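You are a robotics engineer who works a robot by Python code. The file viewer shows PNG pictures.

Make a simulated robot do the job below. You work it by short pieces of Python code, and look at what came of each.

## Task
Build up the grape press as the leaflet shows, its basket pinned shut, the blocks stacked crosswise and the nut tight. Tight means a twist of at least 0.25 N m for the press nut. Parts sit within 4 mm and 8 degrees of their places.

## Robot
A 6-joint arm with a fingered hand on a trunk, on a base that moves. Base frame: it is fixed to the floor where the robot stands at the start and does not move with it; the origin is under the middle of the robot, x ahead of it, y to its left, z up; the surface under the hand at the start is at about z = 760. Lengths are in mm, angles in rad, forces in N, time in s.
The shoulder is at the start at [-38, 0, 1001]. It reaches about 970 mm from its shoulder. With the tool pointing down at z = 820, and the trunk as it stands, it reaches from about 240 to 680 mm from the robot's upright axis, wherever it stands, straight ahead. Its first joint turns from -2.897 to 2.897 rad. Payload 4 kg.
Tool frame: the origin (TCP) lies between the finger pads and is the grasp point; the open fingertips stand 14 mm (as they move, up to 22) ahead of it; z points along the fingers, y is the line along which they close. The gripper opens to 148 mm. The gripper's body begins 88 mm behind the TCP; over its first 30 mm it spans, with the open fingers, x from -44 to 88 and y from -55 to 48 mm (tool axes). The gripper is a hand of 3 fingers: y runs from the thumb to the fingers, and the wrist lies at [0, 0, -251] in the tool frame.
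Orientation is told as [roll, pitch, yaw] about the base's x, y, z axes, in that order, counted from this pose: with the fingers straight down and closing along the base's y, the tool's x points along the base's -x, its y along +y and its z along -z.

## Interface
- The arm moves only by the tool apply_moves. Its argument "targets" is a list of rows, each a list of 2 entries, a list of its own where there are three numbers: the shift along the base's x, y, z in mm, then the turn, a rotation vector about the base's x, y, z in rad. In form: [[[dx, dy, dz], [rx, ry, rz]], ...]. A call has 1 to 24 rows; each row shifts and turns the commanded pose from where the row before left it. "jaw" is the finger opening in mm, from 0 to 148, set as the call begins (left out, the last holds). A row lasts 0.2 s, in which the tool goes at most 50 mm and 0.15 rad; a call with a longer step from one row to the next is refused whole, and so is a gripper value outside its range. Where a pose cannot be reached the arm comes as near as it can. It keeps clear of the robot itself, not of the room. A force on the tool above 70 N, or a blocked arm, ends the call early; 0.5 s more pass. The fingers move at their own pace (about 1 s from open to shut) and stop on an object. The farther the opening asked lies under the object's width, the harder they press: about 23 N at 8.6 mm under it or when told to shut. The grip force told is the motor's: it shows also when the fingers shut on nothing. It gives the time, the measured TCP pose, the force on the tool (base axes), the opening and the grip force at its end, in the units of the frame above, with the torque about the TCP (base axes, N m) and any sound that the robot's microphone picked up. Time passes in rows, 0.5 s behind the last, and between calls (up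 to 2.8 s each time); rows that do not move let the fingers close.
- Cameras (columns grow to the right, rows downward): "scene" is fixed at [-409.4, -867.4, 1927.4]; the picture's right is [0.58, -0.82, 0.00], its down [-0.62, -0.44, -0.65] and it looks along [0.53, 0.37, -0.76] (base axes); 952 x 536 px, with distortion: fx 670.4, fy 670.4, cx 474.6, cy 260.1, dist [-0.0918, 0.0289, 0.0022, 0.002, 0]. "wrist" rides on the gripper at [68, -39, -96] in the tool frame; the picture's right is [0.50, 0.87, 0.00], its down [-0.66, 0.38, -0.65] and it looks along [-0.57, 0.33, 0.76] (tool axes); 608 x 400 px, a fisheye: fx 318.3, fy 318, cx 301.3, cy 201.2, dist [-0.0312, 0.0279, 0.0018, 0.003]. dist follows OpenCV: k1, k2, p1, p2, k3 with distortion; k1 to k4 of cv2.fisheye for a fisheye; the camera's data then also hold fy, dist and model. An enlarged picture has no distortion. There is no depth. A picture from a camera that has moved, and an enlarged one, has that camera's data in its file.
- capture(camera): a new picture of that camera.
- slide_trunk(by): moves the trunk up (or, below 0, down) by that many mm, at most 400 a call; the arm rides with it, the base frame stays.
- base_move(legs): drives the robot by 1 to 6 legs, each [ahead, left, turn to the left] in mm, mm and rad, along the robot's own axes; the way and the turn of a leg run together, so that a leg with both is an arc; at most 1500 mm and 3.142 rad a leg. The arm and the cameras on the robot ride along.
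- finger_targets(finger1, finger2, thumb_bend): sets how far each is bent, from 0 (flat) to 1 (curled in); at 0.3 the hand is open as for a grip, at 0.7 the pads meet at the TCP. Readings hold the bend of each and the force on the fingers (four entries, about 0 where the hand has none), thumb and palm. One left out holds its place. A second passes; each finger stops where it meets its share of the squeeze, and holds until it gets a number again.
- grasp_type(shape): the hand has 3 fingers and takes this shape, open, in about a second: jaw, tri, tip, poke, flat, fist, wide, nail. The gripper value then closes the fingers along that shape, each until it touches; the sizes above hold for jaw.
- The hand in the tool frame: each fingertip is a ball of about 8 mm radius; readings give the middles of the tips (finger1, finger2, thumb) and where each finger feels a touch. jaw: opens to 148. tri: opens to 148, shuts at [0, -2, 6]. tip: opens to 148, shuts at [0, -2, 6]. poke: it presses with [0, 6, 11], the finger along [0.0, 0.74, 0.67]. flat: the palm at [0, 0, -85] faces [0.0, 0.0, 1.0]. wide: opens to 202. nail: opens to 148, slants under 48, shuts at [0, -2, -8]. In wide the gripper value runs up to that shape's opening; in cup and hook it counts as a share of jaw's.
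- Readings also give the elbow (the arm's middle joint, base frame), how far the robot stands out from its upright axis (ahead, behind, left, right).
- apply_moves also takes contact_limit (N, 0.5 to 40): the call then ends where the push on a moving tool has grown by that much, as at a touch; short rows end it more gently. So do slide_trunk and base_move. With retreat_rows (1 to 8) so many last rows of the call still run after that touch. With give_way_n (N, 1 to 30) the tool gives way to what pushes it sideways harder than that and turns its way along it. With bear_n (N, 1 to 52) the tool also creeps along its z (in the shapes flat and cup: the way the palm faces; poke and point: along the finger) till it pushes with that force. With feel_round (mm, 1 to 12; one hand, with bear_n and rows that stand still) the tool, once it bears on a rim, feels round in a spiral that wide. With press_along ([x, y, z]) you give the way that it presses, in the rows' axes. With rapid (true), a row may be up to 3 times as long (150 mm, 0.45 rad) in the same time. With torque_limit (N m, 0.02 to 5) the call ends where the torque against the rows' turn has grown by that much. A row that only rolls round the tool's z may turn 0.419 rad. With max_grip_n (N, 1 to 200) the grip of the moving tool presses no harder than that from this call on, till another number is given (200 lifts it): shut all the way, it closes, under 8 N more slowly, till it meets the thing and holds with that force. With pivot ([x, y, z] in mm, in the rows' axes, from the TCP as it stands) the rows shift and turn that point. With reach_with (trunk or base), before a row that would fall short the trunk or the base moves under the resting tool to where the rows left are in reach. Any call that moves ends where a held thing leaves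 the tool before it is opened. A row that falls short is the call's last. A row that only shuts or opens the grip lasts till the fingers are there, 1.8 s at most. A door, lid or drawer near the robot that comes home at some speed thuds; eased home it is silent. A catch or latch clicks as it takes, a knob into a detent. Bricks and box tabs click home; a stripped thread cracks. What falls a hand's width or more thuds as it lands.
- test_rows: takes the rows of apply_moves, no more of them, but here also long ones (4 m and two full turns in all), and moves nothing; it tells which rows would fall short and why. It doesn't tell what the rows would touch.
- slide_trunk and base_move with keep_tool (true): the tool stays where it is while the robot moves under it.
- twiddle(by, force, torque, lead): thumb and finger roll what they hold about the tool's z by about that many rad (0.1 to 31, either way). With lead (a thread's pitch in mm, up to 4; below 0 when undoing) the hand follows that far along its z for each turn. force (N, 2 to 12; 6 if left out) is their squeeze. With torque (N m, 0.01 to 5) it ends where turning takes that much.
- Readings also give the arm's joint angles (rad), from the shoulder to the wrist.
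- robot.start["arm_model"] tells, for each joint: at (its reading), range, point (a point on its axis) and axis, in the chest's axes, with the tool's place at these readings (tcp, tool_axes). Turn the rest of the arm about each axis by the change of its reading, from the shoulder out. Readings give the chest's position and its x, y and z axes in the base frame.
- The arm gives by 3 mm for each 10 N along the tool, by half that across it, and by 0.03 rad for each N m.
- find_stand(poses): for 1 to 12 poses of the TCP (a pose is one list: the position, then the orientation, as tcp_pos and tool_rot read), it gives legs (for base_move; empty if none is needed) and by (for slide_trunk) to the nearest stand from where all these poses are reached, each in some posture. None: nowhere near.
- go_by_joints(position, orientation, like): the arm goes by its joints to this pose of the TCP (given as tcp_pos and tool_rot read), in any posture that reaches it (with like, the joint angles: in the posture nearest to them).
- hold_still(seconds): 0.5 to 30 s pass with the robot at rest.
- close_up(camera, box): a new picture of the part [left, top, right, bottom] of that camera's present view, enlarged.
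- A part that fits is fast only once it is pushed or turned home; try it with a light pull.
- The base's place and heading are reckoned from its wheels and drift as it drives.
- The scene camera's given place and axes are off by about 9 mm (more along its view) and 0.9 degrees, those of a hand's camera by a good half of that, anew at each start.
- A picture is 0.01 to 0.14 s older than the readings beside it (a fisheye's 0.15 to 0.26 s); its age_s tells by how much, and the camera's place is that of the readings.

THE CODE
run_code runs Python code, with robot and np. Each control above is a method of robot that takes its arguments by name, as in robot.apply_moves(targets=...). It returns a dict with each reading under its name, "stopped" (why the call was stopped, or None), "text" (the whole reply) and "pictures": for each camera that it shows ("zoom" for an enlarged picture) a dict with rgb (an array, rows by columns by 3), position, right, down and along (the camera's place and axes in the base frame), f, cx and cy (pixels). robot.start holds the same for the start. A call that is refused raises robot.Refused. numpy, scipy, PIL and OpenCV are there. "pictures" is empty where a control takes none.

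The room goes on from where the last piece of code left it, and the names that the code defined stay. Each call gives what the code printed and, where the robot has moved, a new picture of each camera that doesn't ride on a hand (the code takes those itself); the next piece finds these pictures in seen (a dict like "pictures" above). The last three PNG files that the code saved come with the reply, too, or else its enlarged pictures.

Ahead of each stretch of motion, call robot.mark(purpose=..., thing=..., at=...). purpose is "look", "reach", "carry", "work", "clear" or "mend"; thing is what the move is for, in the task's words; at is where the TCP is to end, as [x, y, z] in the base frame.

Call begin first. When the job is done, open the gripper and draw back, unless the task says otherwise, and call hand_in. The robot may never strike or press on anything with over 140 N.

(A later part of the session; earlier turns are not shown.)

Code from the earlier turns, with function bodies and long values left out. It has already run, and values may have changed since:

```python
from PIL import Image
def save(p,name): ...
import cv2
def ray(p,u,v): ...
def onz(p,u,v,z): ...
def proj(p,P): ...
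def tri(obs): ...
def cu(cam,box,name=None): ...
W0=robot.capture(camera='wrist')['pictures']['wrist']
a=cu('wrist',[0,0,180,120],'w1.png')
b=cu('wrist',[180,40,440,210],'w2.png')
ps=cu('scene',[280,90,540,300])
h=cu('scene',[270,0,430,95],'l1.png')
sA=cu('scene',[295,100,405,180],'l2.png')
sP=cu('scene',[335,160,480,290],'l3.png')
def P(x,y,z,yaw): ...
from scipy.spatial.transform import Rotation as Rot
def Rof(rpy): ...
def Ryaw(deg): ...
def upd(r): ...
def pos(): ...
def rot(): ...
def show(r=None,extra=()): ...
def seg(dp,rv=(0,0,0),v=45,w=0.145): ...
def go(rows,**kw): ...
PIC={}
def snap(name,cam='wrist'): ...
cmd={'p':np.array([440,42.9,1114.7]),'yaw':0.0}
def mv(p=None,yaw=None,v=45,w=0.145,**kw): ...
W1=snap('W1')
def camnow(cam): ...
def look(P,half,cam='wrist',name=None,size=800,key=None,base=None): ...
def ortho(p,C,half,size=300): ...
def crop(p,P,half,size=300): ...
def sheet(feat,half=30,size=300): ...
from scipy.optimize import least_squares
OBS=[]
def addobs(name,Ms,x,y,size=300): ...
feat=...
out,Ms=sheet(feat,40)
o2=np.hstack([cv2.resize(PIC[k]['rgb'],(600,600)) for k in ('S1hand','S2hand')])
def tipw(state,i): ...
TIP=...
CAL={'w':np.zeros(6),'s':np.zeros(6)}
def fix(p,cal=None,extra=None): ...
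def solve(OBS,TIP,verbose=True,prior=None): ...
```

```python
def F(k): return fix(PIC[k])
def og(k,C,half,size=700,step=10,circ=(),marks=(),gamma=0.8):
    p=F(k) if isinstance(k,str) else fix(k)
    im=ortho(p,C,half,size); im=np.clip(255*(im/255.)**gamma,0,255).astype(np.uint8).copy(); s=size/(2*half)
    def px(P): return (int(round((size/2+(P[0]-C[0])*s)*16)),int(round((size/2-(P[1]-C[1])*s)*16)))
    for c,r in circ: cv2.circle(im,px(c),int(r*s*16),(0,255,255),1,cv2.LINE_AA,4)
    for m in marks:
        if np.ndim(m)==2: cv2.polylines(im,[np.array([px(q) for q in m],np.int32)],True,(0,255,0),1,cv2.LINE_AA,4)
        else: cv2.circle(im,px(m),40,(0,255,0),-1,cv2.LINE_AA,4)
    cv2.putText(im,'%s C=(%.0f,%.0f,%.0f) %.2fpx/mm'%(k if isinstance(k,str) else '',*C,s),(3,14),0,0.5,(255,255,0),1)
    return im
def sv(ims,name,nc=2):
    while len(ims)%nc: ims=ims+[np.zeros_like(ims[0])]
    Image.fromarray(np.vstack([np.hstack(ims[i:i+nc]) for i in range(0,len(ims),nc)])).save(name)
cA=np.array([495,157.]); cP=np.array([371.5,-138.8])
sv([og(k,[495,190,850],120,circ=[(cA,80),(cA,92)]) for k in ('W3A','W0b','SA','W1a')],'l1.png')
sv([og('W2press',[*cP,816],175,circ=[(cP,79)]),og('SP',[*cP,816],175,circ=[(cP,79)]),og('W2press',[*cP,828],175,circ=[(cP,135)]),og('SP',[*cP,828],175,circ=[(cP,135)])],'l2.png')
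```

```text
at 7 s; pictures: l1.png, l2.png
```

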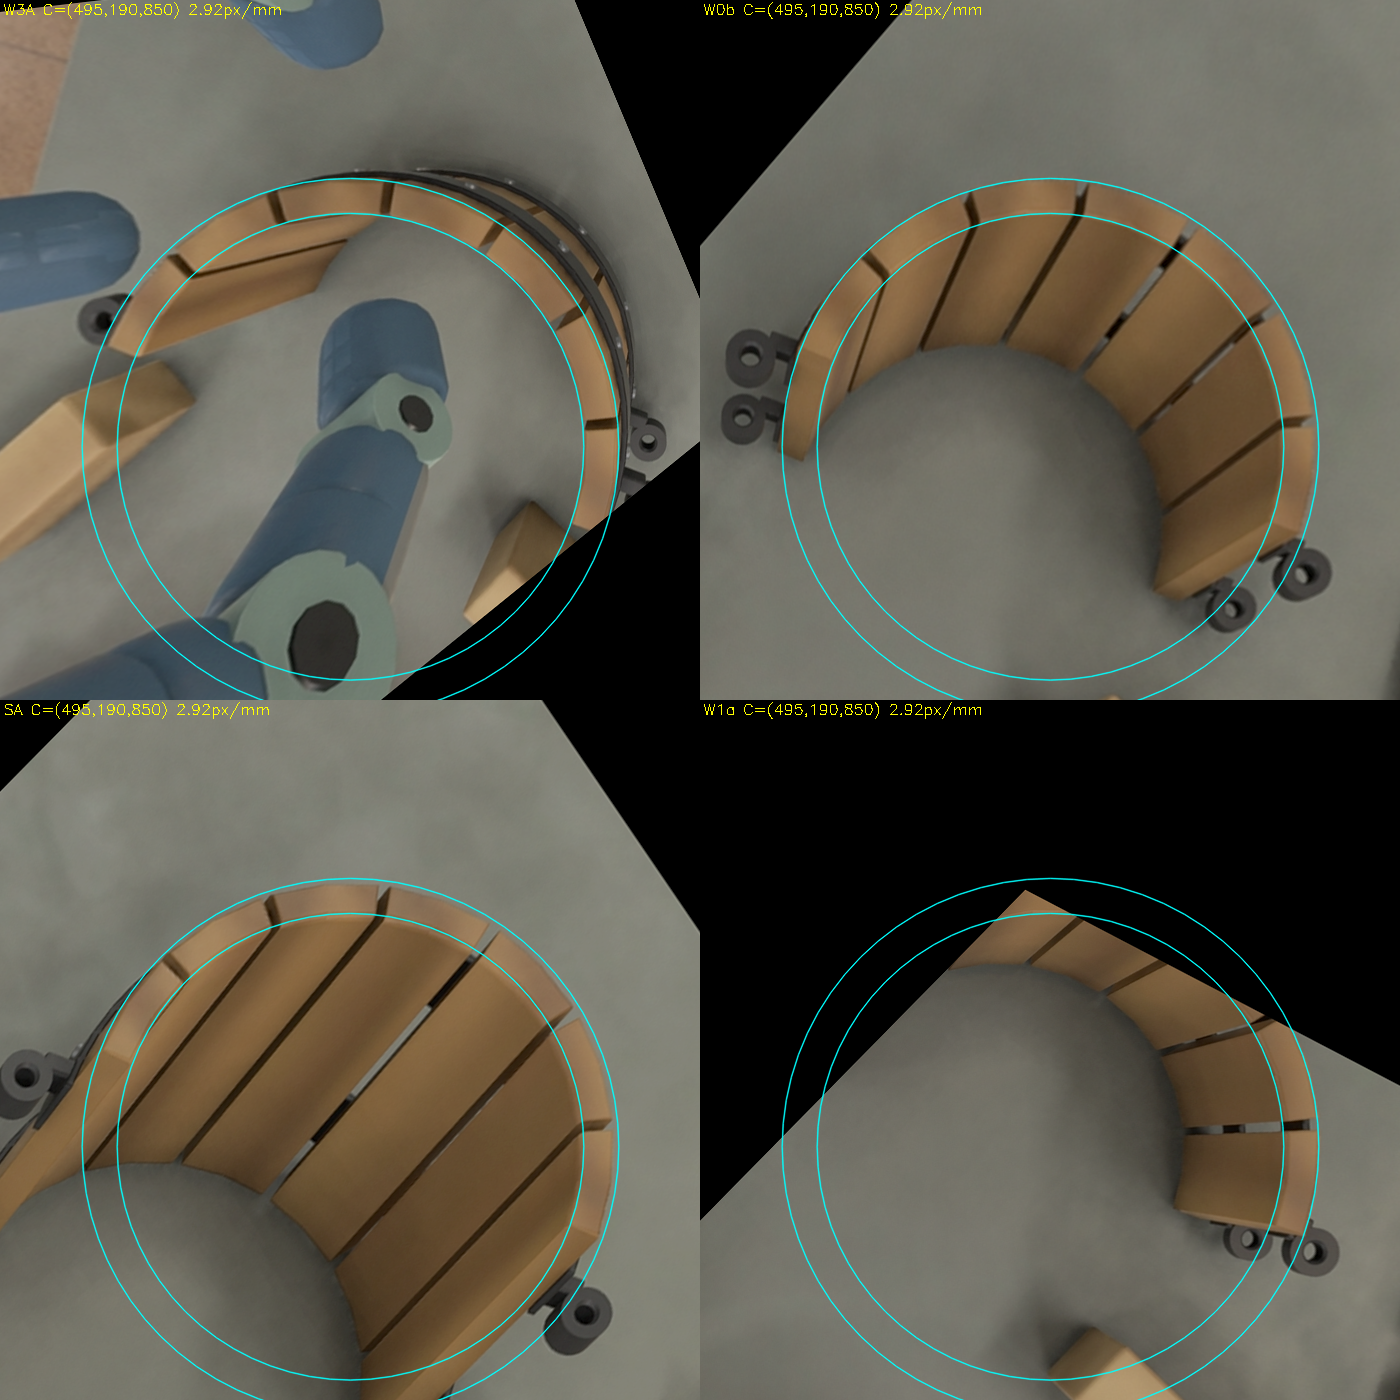

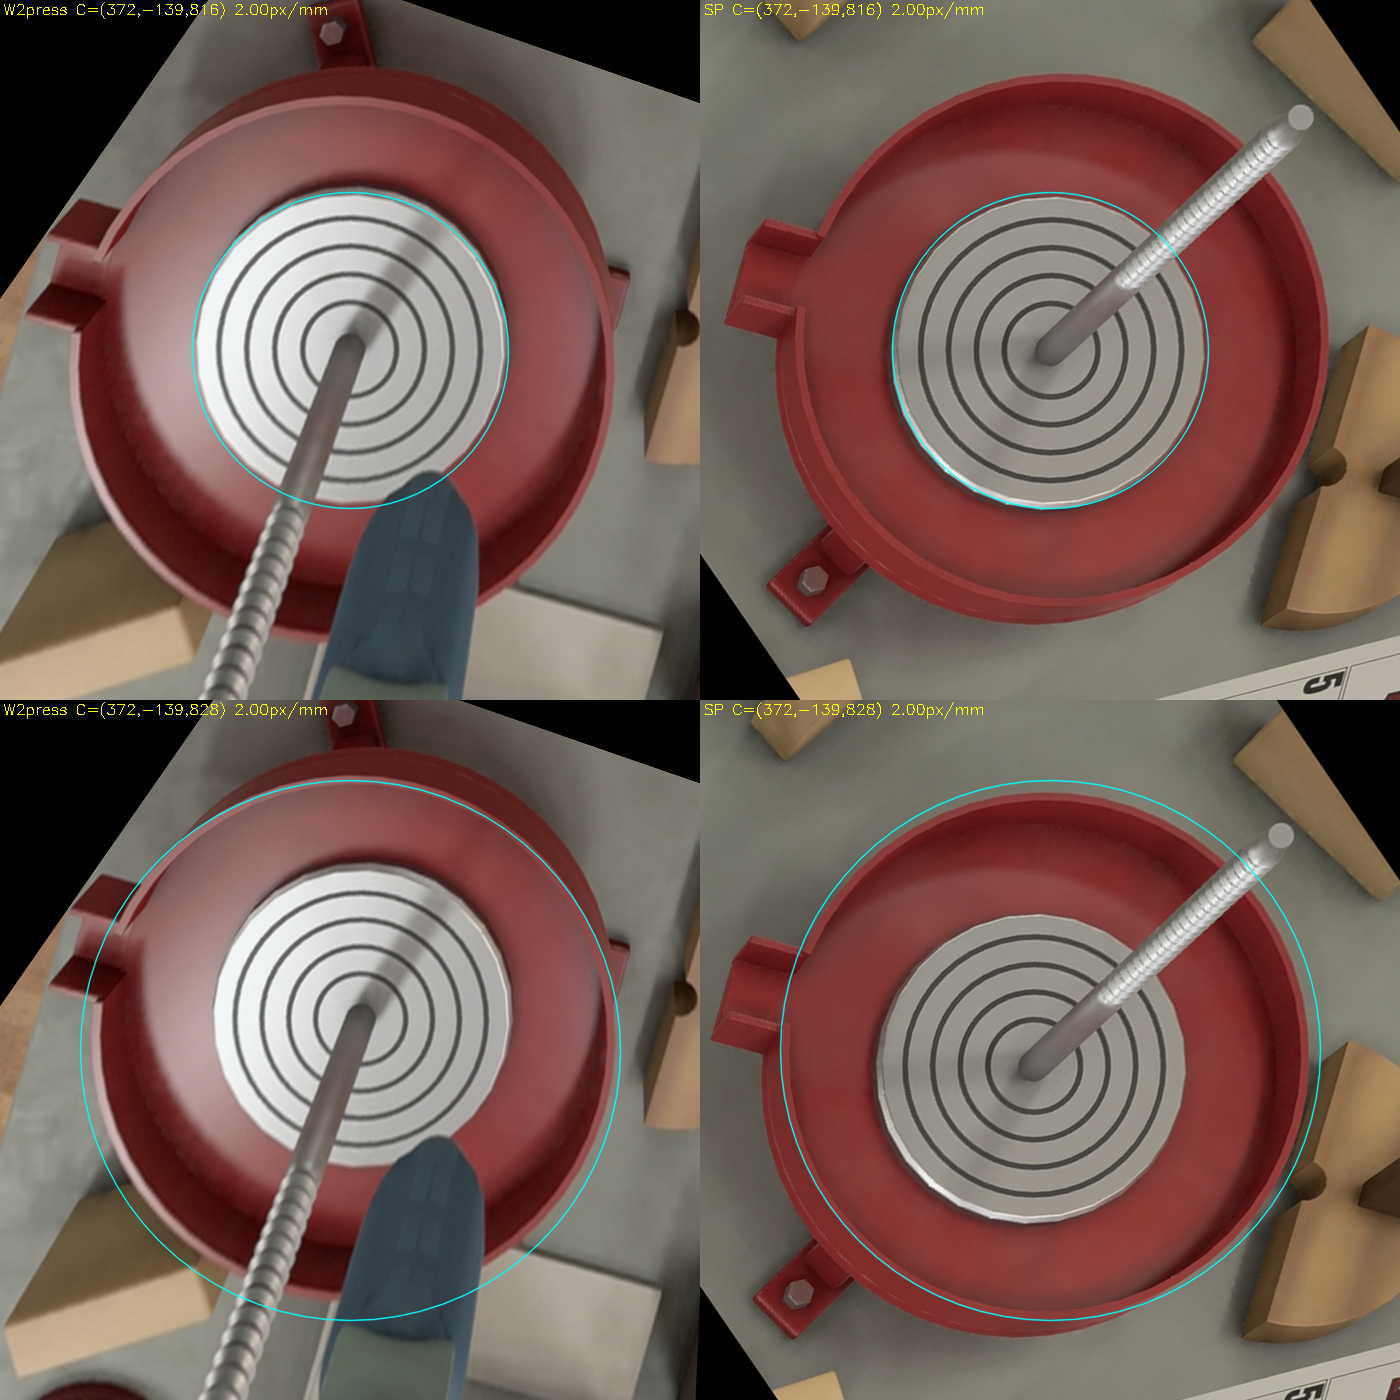

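```python
def uv(deg): return np.array([np.cos(np.radians(deg)),np.sin(np.radians(deg))])
cA=np.array([494.5,157.]); g=cA+79.8*uv(69.3)
robot.mark(purpose='reach',thing='first basket half',at=[*g.round(1),822])
rows=seg(np.array([*g,865])-cmd['p'],[0,0,np.radians(-200.7-cmd['yaw'])],v=35)+seg([0,0,-43],v=22)
r=go(rows,jaw=46); cmd['p']=np.array([*g,822.]); cmd['yaw']=-200.7
show(r,['fingertips','finger forces'])
Z=[[[0,0,0],[0,0,0]]]
if not r['stopped']:
    r=go(Z*2,jaw=0); show(r,['fingertips','finger forces'])
save(snap('W4'),'w.png')
look([*cA,830],130,cam='scene',name='l1.png',key='S4');
```

```text
t 7.8 stop None pos [524.0, 231.8, 822.0] rot deg [  0.1   0.1 159.5] F [-0.9, 1.1, -0.2] M [0.0, 0.0, -0.01] gap 46.0 gf 0.1
   fingertips [[27.3, 14.2, 5.9], [-27.3, 14.4, 6.6], [-0.4, -31.6, 5.6]]
   finger forces [0.0, 0.0, 0.0, 0.1, 0.1, 0.0]
   > joints allow a turn about the tool's z of: [0.524, -5.411]
t 9.7 stop None pos [522.2, 231.4, 821.7] rot deg [  0.1   0.1 159.5] F [0.4, -1.3, 0.1] M [-0.04, -0.02, -0.02] gap 14.1 gf 7.6
   fingertips [[9.1, 6.8, 7.1], [-13.4, 8.4, 4.8], [0.1, -19.1, 5.4]]
   finger forces [1.9, 0.1, 0.1, 0.0, 1.3, 0.0]
   > mean force: [0.14, 0.27, -0.04]
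   > touch: [[9.1, 0.4, 7.7], -, [0.0, -11.6, 6.2]]
   > joints allow a turn about the tool's z of: [0.524, -5.411]
at 10 s; pictures: scene, w.png, l1.png
```

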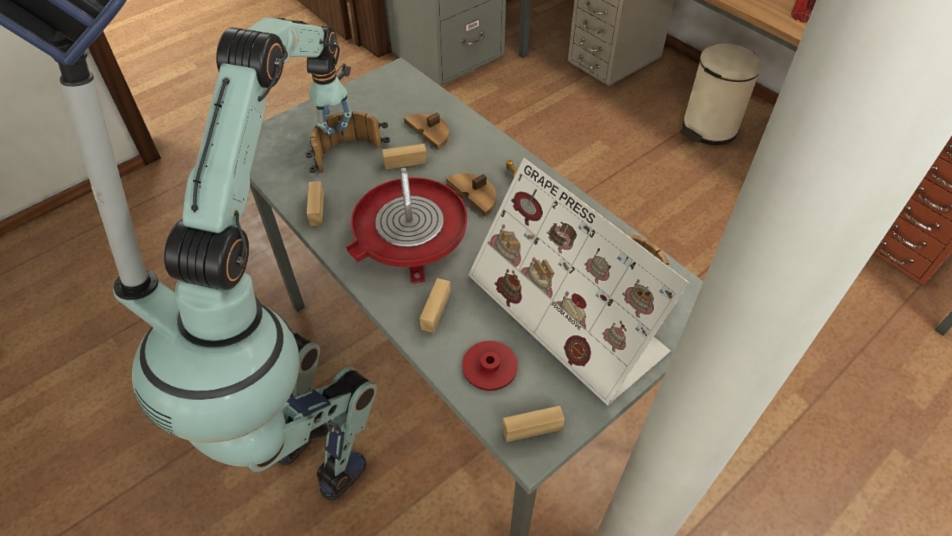

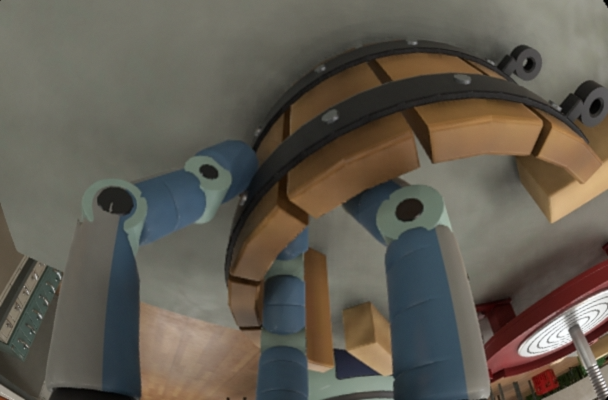

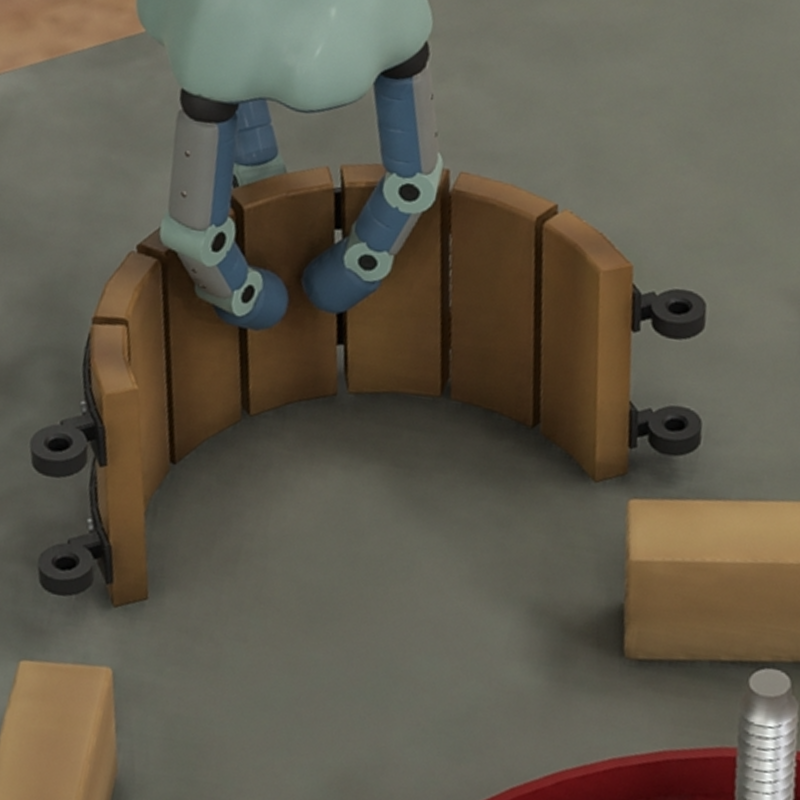

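```python
r=upd(robot.hold_still(seconds=0.6)); show(r,['fingertips','finger forces','bend'])
look([*cA,830],130,cam='scene',name='l1.png',key='S4');
```

```text
t 10.3 stop None pos [522.6, 231.9, 820.8] rot deg [  0.    0.1 159.6] F [-0.2, 0.1, 0.6] M [0.04, 0.0, 0.0] gap 14.6 gf 23.1
   fingertips [[3.1, 5.3, 4.6], [-6.6, 5.4, 2.8], [-0.4, -16.4, 4.7]]
   finger forces [23.1, 0.0, 0.0, 0.0, 22.3, 0.0]
   bend [0.71, 0.71, 0.64]
   > mean force: [0.53, -0.71, -0.25]
   > touch: [[1.2, 2.4, 3.8], -, [0.2, -12.2, 4.9]]
at 10 s; pictures: scene, l1.png
```

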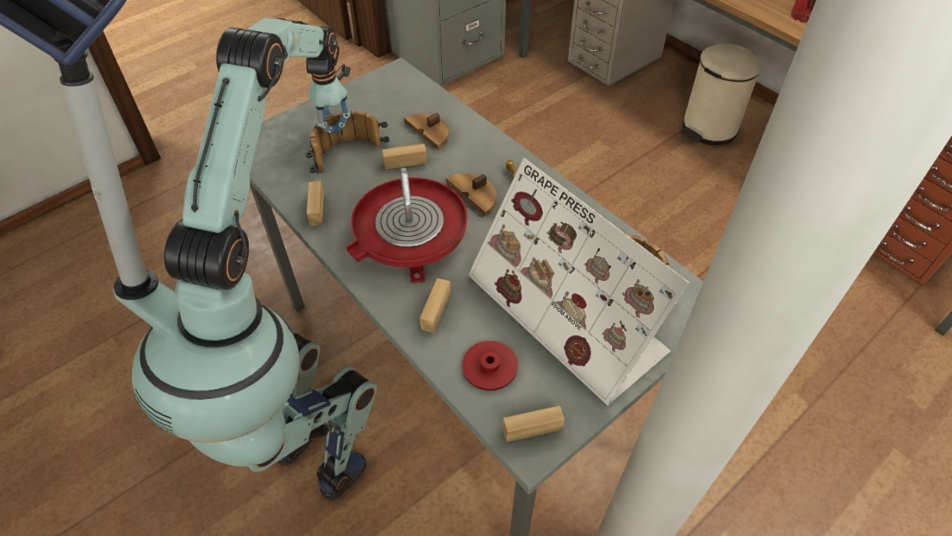

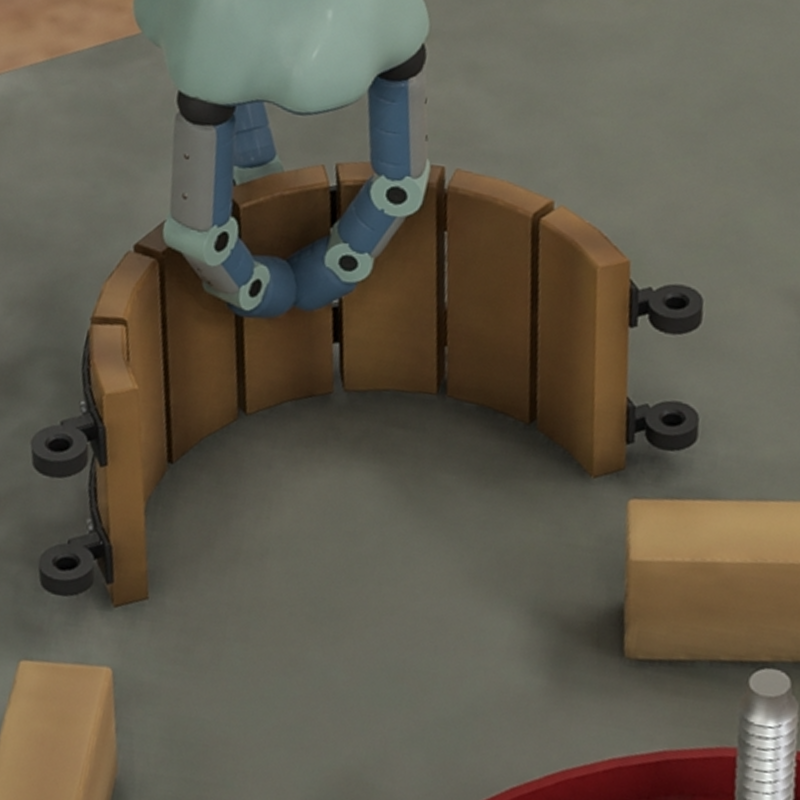

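```python
robot.mark(purpose='carry',thing='first basket half',at=[290,-116,874])
r=mv(cmd['p']+[0,0,30],v=10); show(r,['fingertips','finger forces'])
save(snap('W5'),'w.png')
look([*cA,850],130,cam='scene',name='l1.png',key='S5');
```

```text
t 11.4 stop None pos [523.0, 232.4, 852.0] rot deg [ -0.2   0.  159.4] F [0.1, -0.4, -4.0] M [0.09, 0.0, -0.03] gap 14.5 gf 23.2
   fingertips [[3.0, 6.3, 5.2], [-6.8, 6.5, 2.5], [0.1, -15.6, 5.1]]
   finger forces [24.6, 0.0, 0.1, 0.0, 23.0, 0.0]
   > touch: [[1.3, 2.8, 3.8], -, [0.4, -12.1, 5.3]]
   > joints allow a turn about the tool's z of: [0.524, -5.411]
at 11 s; pictures: scene, w.png, l1.png
```

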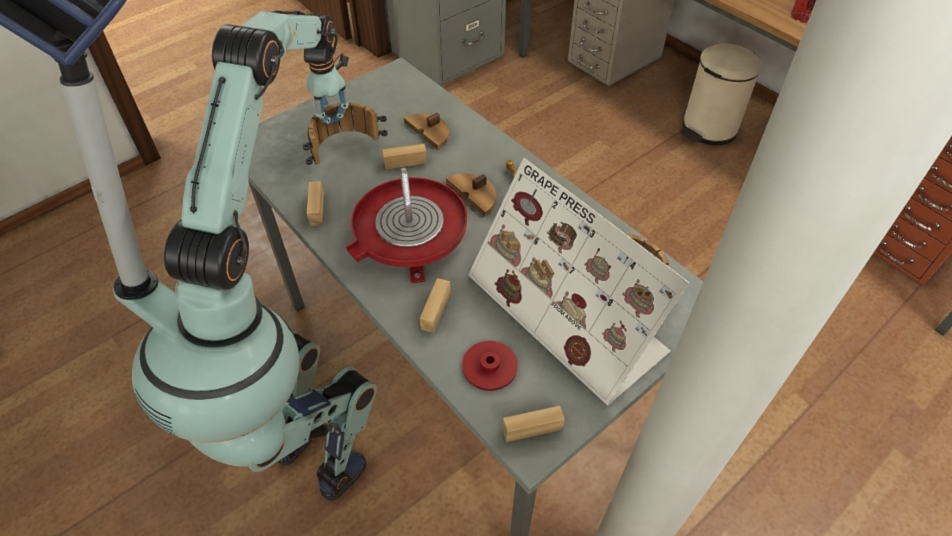

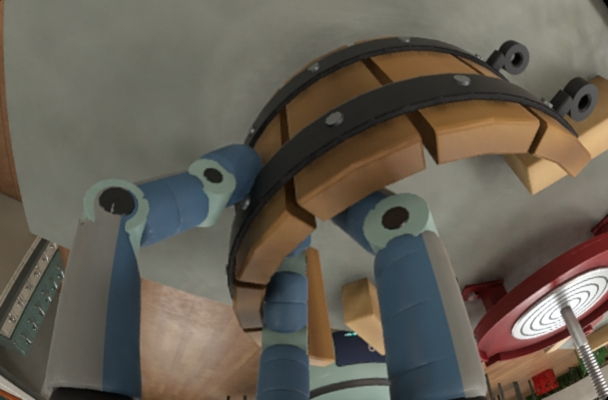

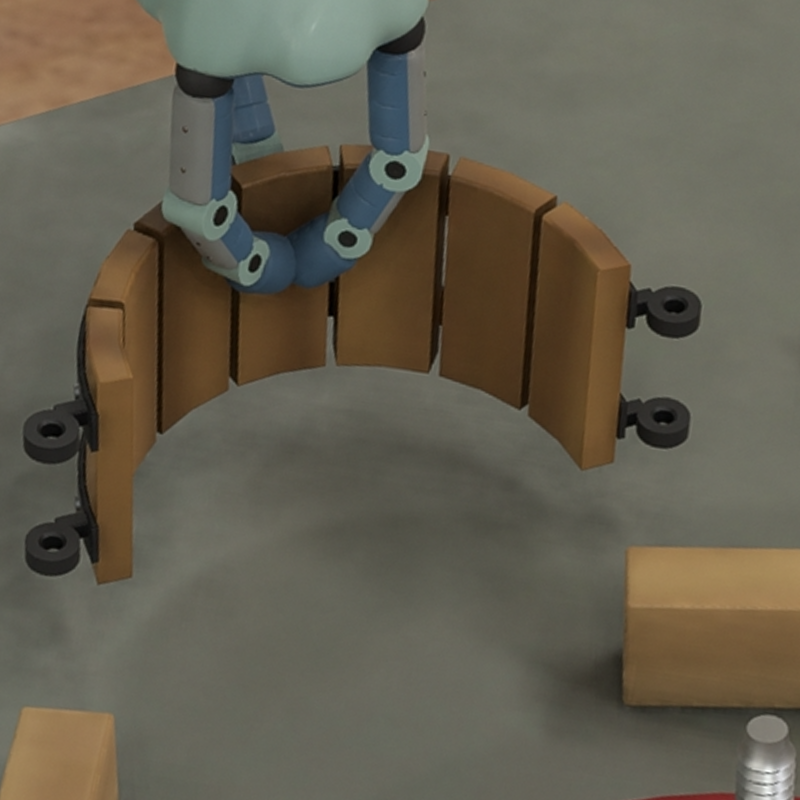

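```python
# model of a half: origin circle centre on floor, +x = opening, low eyes at +y
HM={'lt':[0,107.8,69.0],'lb':[0,107.8,20.3],'ht':[0,-107.8,76.0],'hb':[0,-107.8,27.8]}
def half_wire():
    L=[]
    for i in range(7):
        a0=90+i*180/7+1.0; a1=90+(i+1)*180/7-1.0; am=(a0+a1)/2
        top=[[*(80*uv(a)),89] for a in (a0,am,a1)]+[[*(91*uv(a)),89] for a in (a1,am,a0)]
        L.append(np.array(top+[top[0]])); L.append(np.array([[*(80*uv(a)),0] for a in (a0,am,a1)]))
    for a in (91,269):
        for r_ in (80,91): L.append(np.array([[*(r_*uv(a)),0],[*(r_*uv(a)),89]]))
    for k,c in HM.items():
        for r_ in (4,9): L.append(np.array([[c[0]+r_*np.cos(t),c[1]+r_*np.sin(t),c[2]] for t in np.linspace(0,2*np.pi,25)]))
    return L
HW=half_wire()
def draw(p,wires,T=None,col=(0,255,0),im=None):
    q=fix(p); im=(np.clip(255*(p['rgb']/255.)**0.8,0,255).astype(np.uint8) if im is None else im).copy()
    for w in wires:
        w=np.array(w,float)
        if T is not None: w=w@T[0].T+T[1]
        cv2.polylines(im,[(proj(q,w)*16).round().astype(np.int32)],False,col,1,cv2.LINE_AA,4)
    return im
def fitpose(model,obs,T0,free=(1,1,1,1,1,1)):
    free=np.array(free,bool)
    def mk(z):
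        y=np.zeros(6); y[free]=z; return Rot.from_rotvec(y[:3]).as_matrix()@T0[0],T0[1]+y[3:]
    rays=[(np.array(model[n] if isinstance(n,str) else n,float),ray(fix(PIC[v]),x,y)) for n,v,x,y in obs]
    def res(z):
        R,t=mk(z); out=[]
        for m,(o,d) in rays:
            e=R@m+t-o; out+=list(e-d*(e@d))
        return np.array(out)
    s=least_squares(res,np.zeros(free.sum()),x_scale='jac'); T=mk(s.x)
    print('resid',np.linalg.norm(s.fun.reshape(-1,3),axis=1).round(1))
    return T
def Rz(deg): return Rot.from_euler('z',deg,degrees=True).as_matrix()
def desc(T):
    print('  at',T[1].round(1),'ZYX deg',Rot.from_matrix(T[0]).as_euler('ZYX',degrees=True).round(2))
TA0=(Rz(-110.7),np.array([494.8,157,760.]))
look([596,125,825],45,key='W5eye')
T=fitpose(HM,[('lt','S5',674,304),('lb','S5',664,414),('ht','S5',50,429),('hb','S5',52,548)],(TA0[0],TA0[1]+[0,0,25])); desc(T)
sv([draw(PIC['S5'],HW,T),draw(PIC['W5eye'],HW,T)],'l1.png')
Image.fromarray(draw(PIC['SA'],HW,TA0)).save('l2.png')
```

```text
resid [0.7 0.6 0.6 0.6]
  at [485.4 152.9 791.8] ZYX deg [-109.84    2.16   -1.55]
at 11 s; pictures: l1.png, l2.png
```

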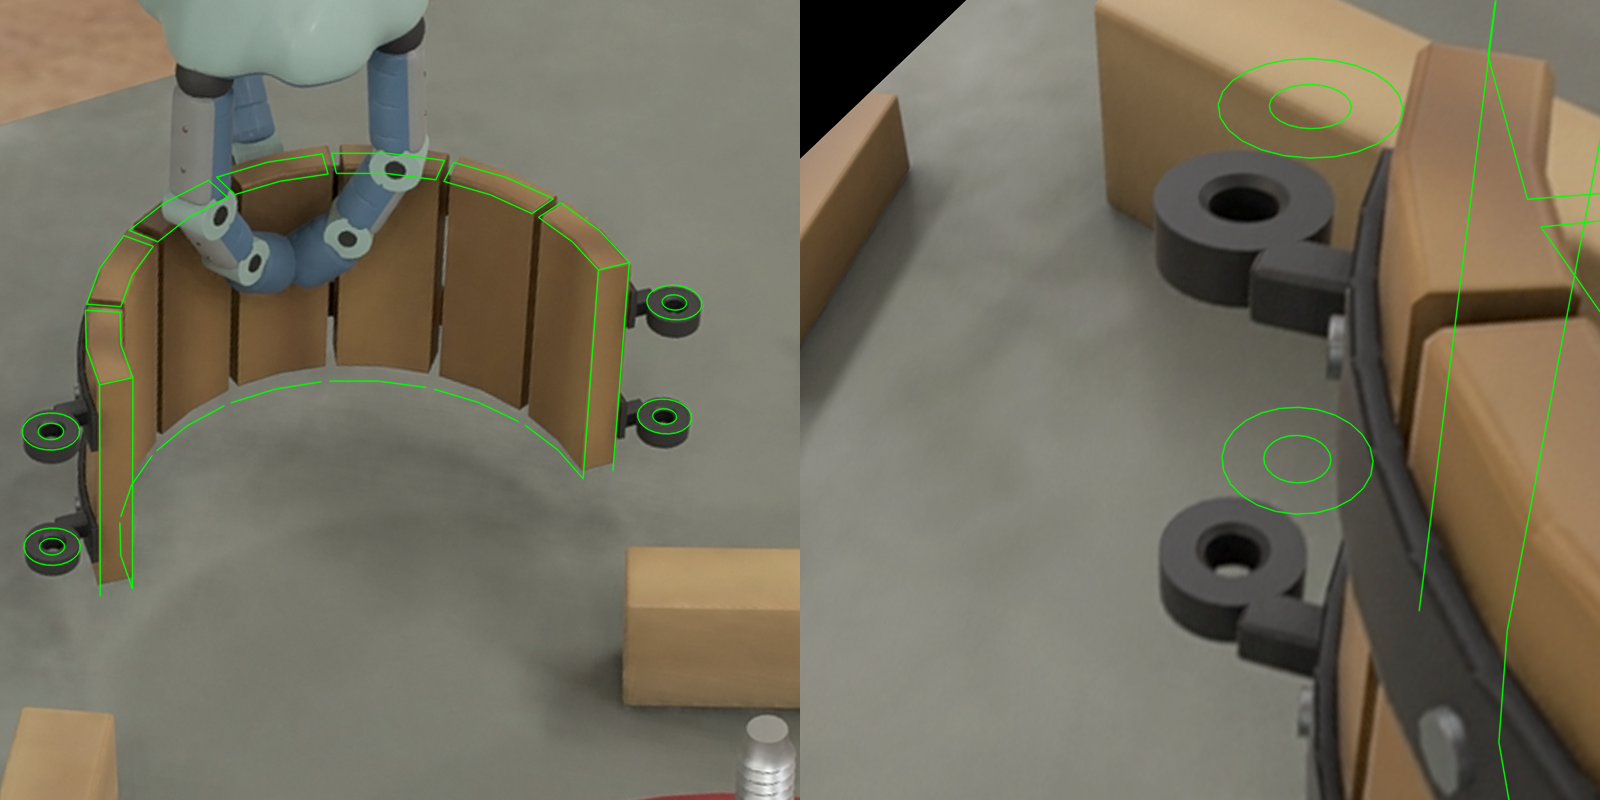

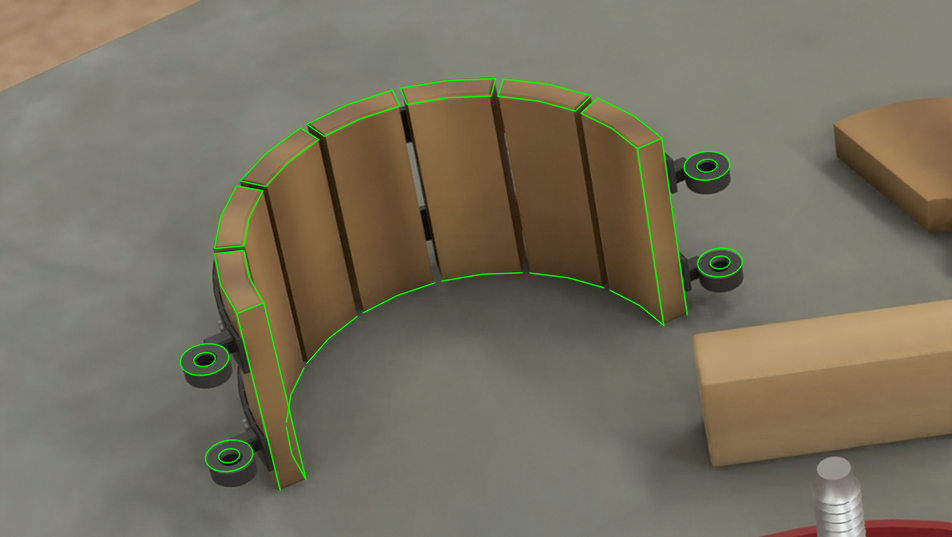

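```python
def gap(i,r_,z): return [*(r_*uv(90+i*180/7)),z]
obs=[('lt','S5',674,304),('lb','S5',664,414),('ht','S5',50,429),('hb','S5',52,548),('lt','W5eye',444,200),('lb','W5eye',433,550),(gap(3,91,89),'S5',336,147),(gap(3,80,1),'S5',331,366)]
T=fitpose(HM,obs,T); desc(T)
sv([draw(PIC['S5'],HW,T),draw(PIC['W5eye'],HW,T)],'l1.png')
def inhand(T): 
    R=rot(); return R.T@T[0],R.T@(T[1]-pos())
GA=inhand(T); print(GA)
look([*cP,830],110,cam='scene',name='l2.png',key='S5p');
```

```text
resid [0.3 0.4 1.2 1.9 0.5 0.4 1.  0.1]
  at [494.7 163.3 782.6] ZYX deg [-111.18    4.54   -0.62]
(array([[-0.01011538,  0.99989806,  0.01007672],
       [ 0.99704398,  0.00931792,  0.07626581],
       [ 0.07616414,  0.01081839, -0.9970366 ]]), array([-2.13842999, 74.81697275, 69.1514211 ]))
at 11 s; pictures: l1.png, l2.png
```

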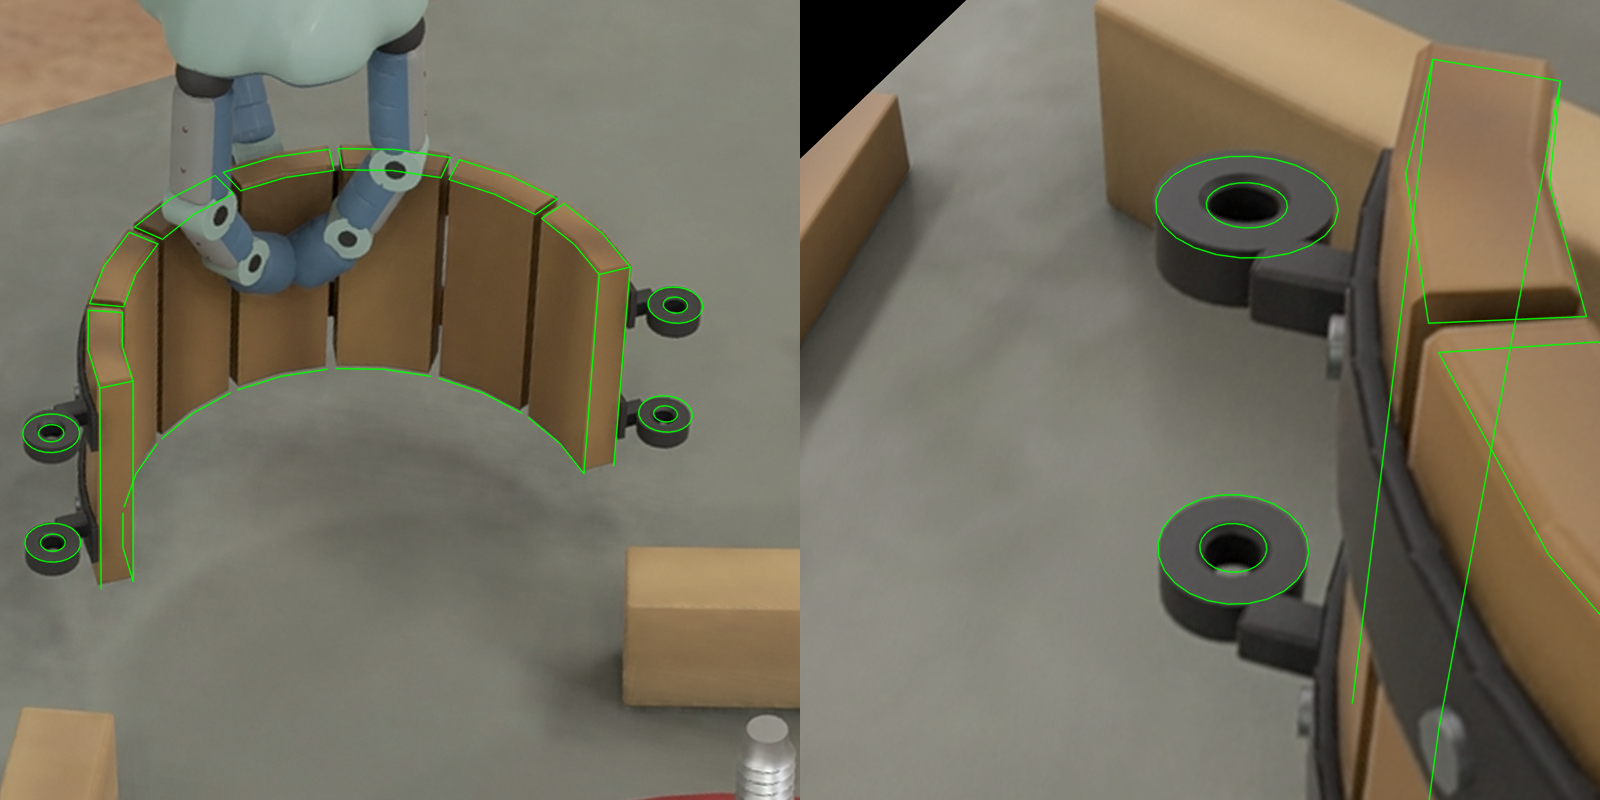

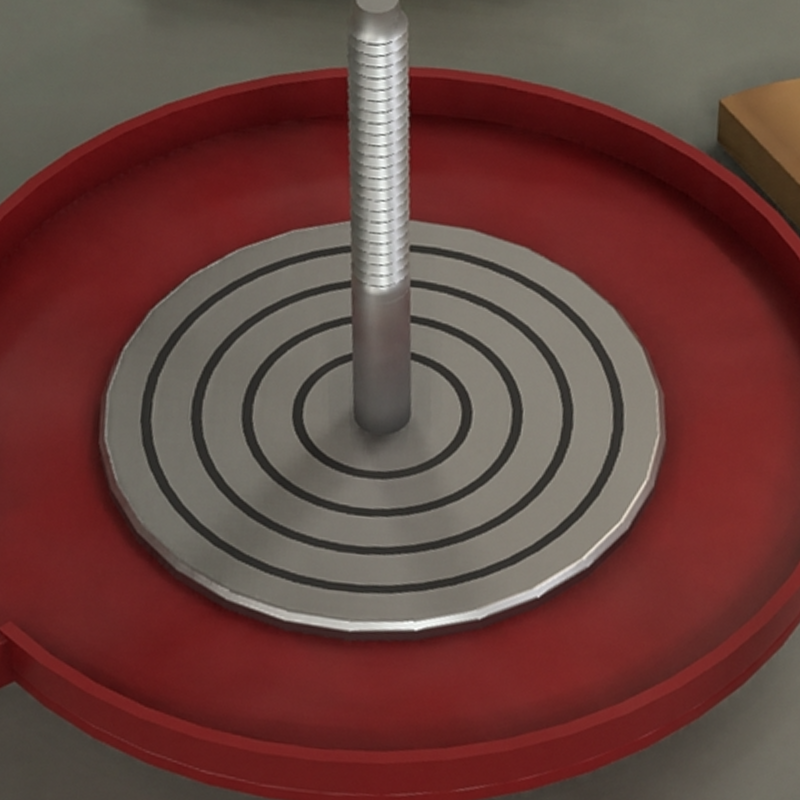

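```python
from scipy.interpolate import CubicSpline, PchipInterpolator
UA=-15.5
def curve(wps,v=40,w=0.13,ease=True):
    """wps: list of [x,y,z,yaw deg] after the present commanded pose; returns the poses at the ends of rows"""
    W=np.array([[*cmd['p'],cmd['yaw']]]+[list(q) for q in wps],float)
    cost=lambda D: np.maximum(np.linalg.norm(D[:,:3],axis=1)/v,np.abs(np.radians(D[:,3]))/w)
    s=np.r_[0,np.cumsum(cost(np.diff(W,axis=0)))]
    f=PchipInterpolator(s,W); d=f(np.linspace(0,s[-1],600)); c=np.r_[0,np.cumsum(cost(np.diff(d,axis=0)))]
    n=int(np.ceil(c[-1]+(1.0 if ease and c[-1]>2 else 0))); k=np.ones(n)
    if ease and c[-1]>2: k[0]=k[-1]=0.5
    t=np.r_[0,np.cumsum(k)]/k.sum()*c[-1]
    return np.stack([np.interp(t,c,d[:,i]) for i in range(4)],1)
def rows_of(Q): return [[(Q[i+1,:3]-Q[i,:3]).tolist(),[0,0,float(np.radians(Q[i+1,3]-Q[i,3]))]] for i in range(len(Q)-1)]
def run(Q,**kw):
    r=go(rows_of(Q),**kw); cmd['p']=Q[-1,:3].copy(); cmd['yaw']=Q[-1,3]
    if r['stopped']:
        cmd['p']=pos(); y=np.degrees(r['tool_rot'][2]); cmd['yaw']=y+360*round((cmd['yaw']-y)/360)
    return r
pts=np.vstack(HW)
tgt=cP-(80+15)*uv(UA)
Q=curve([[500,205,915,-192],[340,60,935,-135],[262,-70,930,-109],[*tgt,903,UA-90]])
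for q in Q:
    P=(pts@GA[0].T+GA[1])@Ryaw(q[3]).T+q[:3]
    print(q.round(0),'spindle dist',np.hypot(*(P[:,:2]-cP).T).min().round(0),'zmin',P[:,2].min().round(0))
print(robot.test_rows(targets=rows_of(Q))['text'])
```

```text
[ 523.  232.  852. -201.] spindle dist 326.0 zmin 782.0
[ 518.  226.  870. -199.] spindle dist 316.0 zmin 800.0
[ 507.  213.  906. -195.] spindle dist 293.0 zmin 836.0
[ 488.  193.  919. -187.] spindle dist 258.0 zmin 849.0
[ 468.  175.  924. -180.] spindle dist 226.0 zmin 854.0
[ 447.  159.  928. -173.] spindle dist 197.0 zmin 858.0
[ 427.  142.  931. -165.] spindle dist 170.0 zmin 860.0
[ 406.  125.  932. -158.] spindle dist 145.0 zmin 862.0
[ 385.  107.  934. -151.] spindle dist 121.0 zmin 864.0
[ 364.   87.  935. -143.] spindle dist 99.0 zmin 865.0
[ 343.   63.  935. -136.] spindle dist 77.0 zmin 865.0
[ 320.   36.  935. -129.] spindle dist 61.0 zmin 865.0
[ 295.    5.  934. -122.] spindle dist 57.0 zmin 864.0
[ 274.  -29.  933. -115.] spindle dist 60.0 zmin 863.0
[ 262.  -66.  930. -109.] spindle dist 69.0 zmin 860.0
[ 271. -100.  914. -106.] spindle dist 77.0 zmin 844.0
[ 280. -113.  903. -106.] spindle dist 80.0 zmin 833.0
every row is in reach
fingertips at the last pose, as now bent (base frame): [[287.0, -112.0, 898.0], [284.0, -122.0, 901.0], [265.0, -109.0, 898.0]]
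at 11 s; pictures: scene
```

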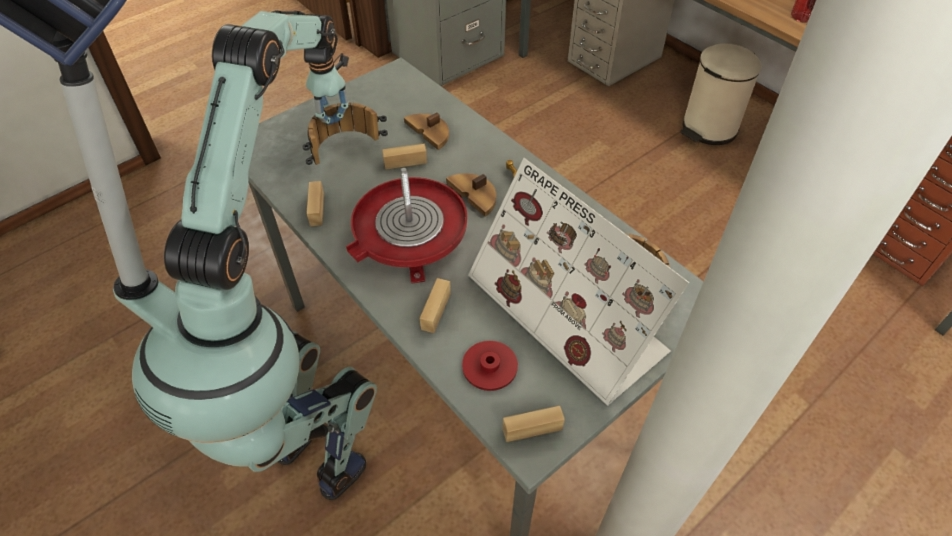

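```python
r=run(Q); show(r,['fingertips','finger forces'])
def held(G): 
    R=rot(); return R@G[0],R@G[1]+pos()
T=held(GA); desc(T)
def eyew(T,k): return T[0]@np.array(HM[k])+T[1]
look([350,-135,870],135,cam='scene',key='S6'); look((eyew(T,'lt')+eyew(T,'lb'))/2,45,key='W6eye'); snap('W6')
sv([draw(PIC['S6'],HW,T),draw(PIC['W6eye'],HW,T)],'l1.png'); save(PIC['W6'],'w.png')
```

```text
t 15.3 stop None pos [279.4, -113.6, 903.1] rot deg [  -0.1   -0.2 -105.5] F [0.0, 0.2, -3.6] M [0.04, 0.13, -0.02] gap 14.5 gf 22.8
   fingertips [[3.0, 6.3, 5.2], [-6.4, 5.6, 2.1], [0.1, -15.6, 5.1]]
   finger forces [0.2, 0.1, 0.0, 0.0, 21.5, 0.1]
   > touch: [[31.1, 10.5, -26.2], -, [-0.3, -11.8, 4.8]]
   > joints allow a turn about the tool's z of: [3.142, -2.793]
  at [ 350.8 -135.9  833.9] ZYX deg [-16.08   4.42  -0.85]
at 15 s; pictures: scene, l1.png, w.png
```

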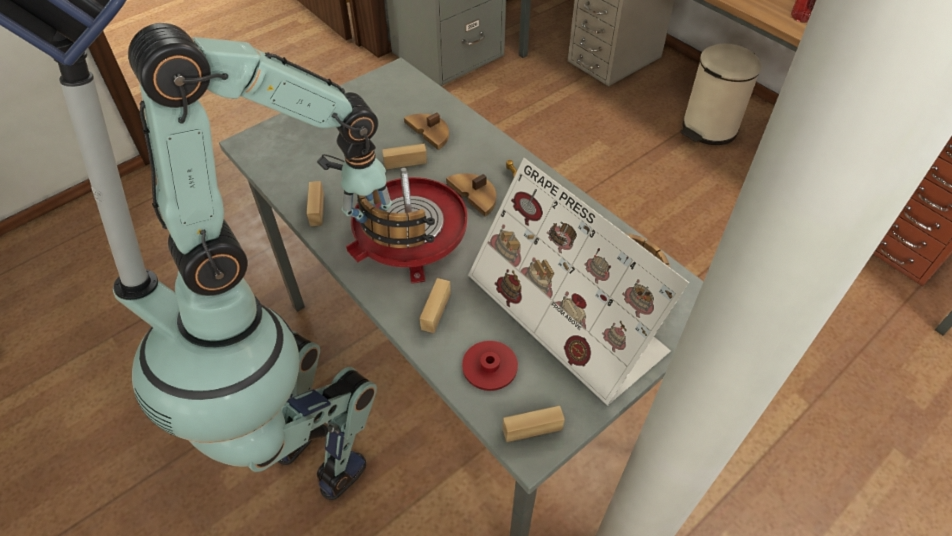

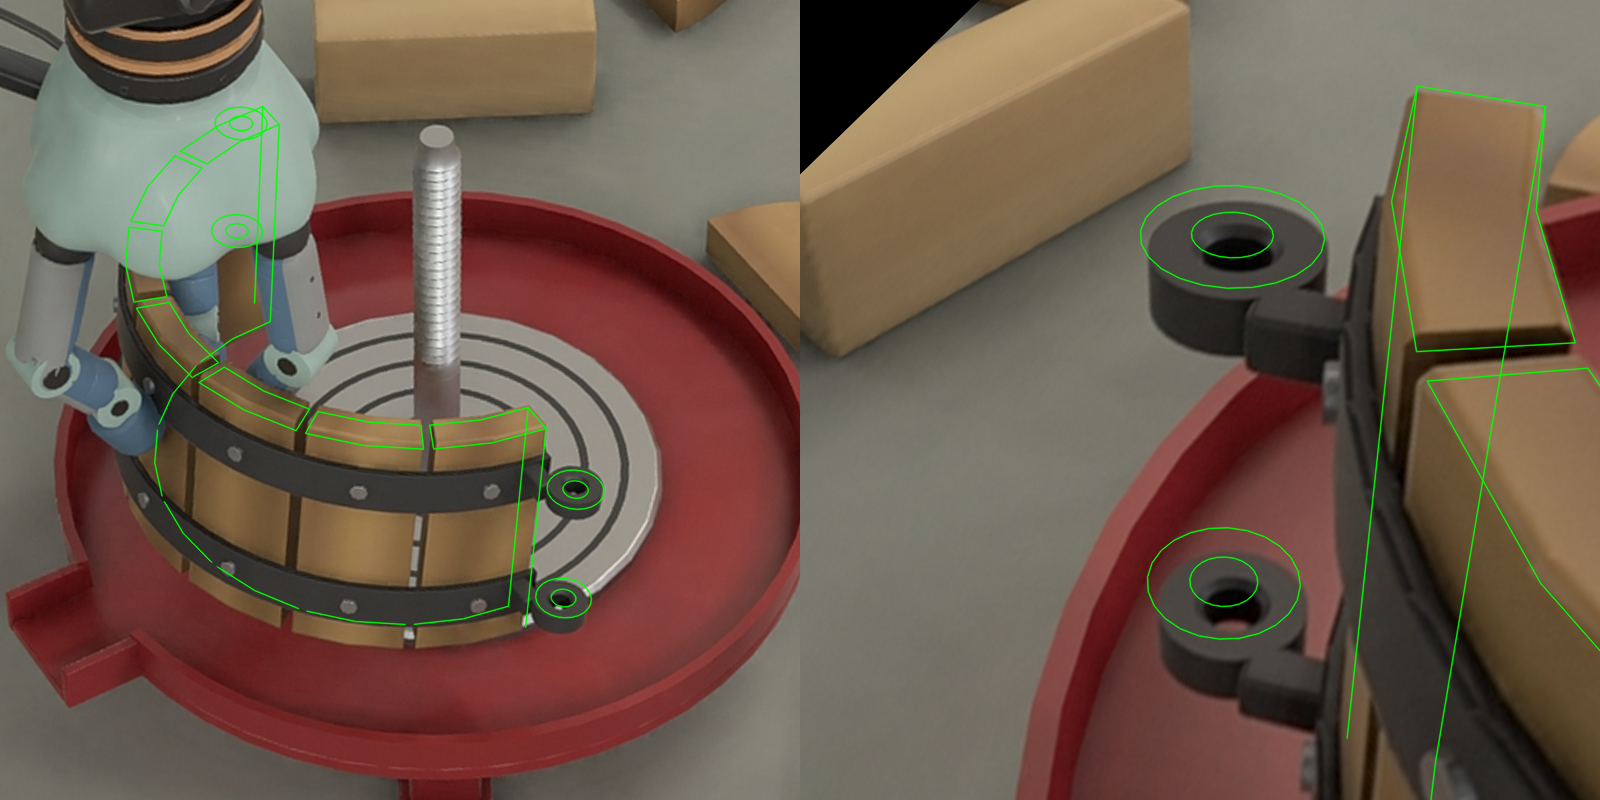

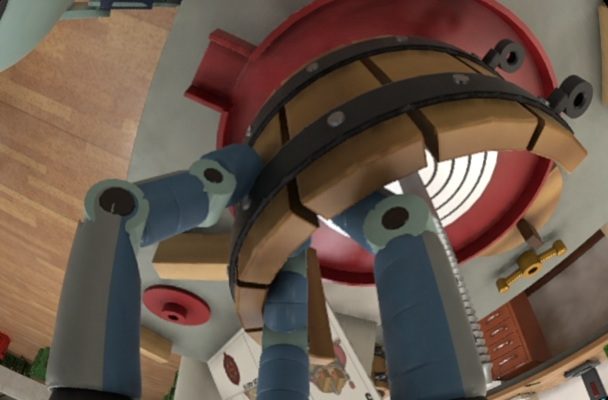

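```python
T=fitpose(HM,[('ht','S6',574,493),('hb','S6',561,600),('lt','W6eye',438,247),('lb','W6eye',433,603),(gap(6,91,89.5),'S6',430,447),(gap(1,91,89.5),'W6eye',612,358)],T); desc(T)
def uw(P): d=np.array(P)[:2]-cP; return np.array([d@uv(UA),d@uv(UA+90)])
print('centre in press axes',uw(T[1]))
lat=uw(T[1])[1]
p=cmd['p'].copy(); p[:2]-=lat*uv(UA+90)*0.8
r=mv([p[0],p[1],884],v=20); show(r)
r=mv([p[0],p[1],871],v=4,contact_limit=6); show(r,['fingertips','finger forces'])
r=upd(robot.hold_still(seconds=0.5)); show(r)
TN=(Rz(UA),np.array([*(cP-15*uv(UA)),811]))
look([350,-135,860],135,cam='scene',key='S7'); look((eyew(TN,'lt')+eyew(TN,'lb'))/2,45,key='W7eye'); snap('W7')
sv([draw(PIC['S7'],HW,TN),draw(PIC['W7eye'],HW,TN)],'l1.png'); save(PIC['W7'],'w.png')
```

```text
resid [0.6 0.7 0.5 0.8 0.4 0.5]
  at [ 349.5 -136.4  831.8] ZYX deg [-16.7    5.98  -1.54]
centre in press axes [-21.81276052  -3.57117743]
t 16.0 stop None pos [280.9, -112.0, 884.7] rot deg [   0.1   -0.2 -105.5] F [0.1, 0.8, -3.8] M [0.03, 0.11, 0.04] gap 14.5 gf 23.2
   > touch: [[31.6, 11.0, -26.1], -, [0.3, -11.7, 5.5]]
   > joints allow a turn about the tool's z of: [3.142, -2.793]
t 17.3 stop None pos [280.6, -111.1, 871.8] rot deg [   0.3   -0.1 -105.5] F [0.0, -0.1, -2.3] M [-0.01, -0.04, 0.05] gap 14.6 gf 22.8
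   fingertips [[3.6, 5.8, 3.7], [-7.2, 4.9, 2.3], [0.0, -16.2, 5.4]]
   finger forces [0.0, 0.1, 0.0, 0.0, 21.6, 0.0]
   > touch: [-, -, [0.2, -12.3, 4.9]]
   > joints allow a turn about the tool's z of: [3.142, -2.793]
t 17.8 stop None pos [280.5, -111.1, 871.7] rot deg [   0.5   -0.2 -105.5] F [-0.6, 0.6, -1.8] M [0.01, -0.04, 0.03] gap 14.6 gf 23.2
   > mean force: [-1.29, 0.34, -1.54]
   > touch: [-, -, [0.7, -12.5, 4.5]]
at 18 s; pictures: scene, l1.png, w.png
```

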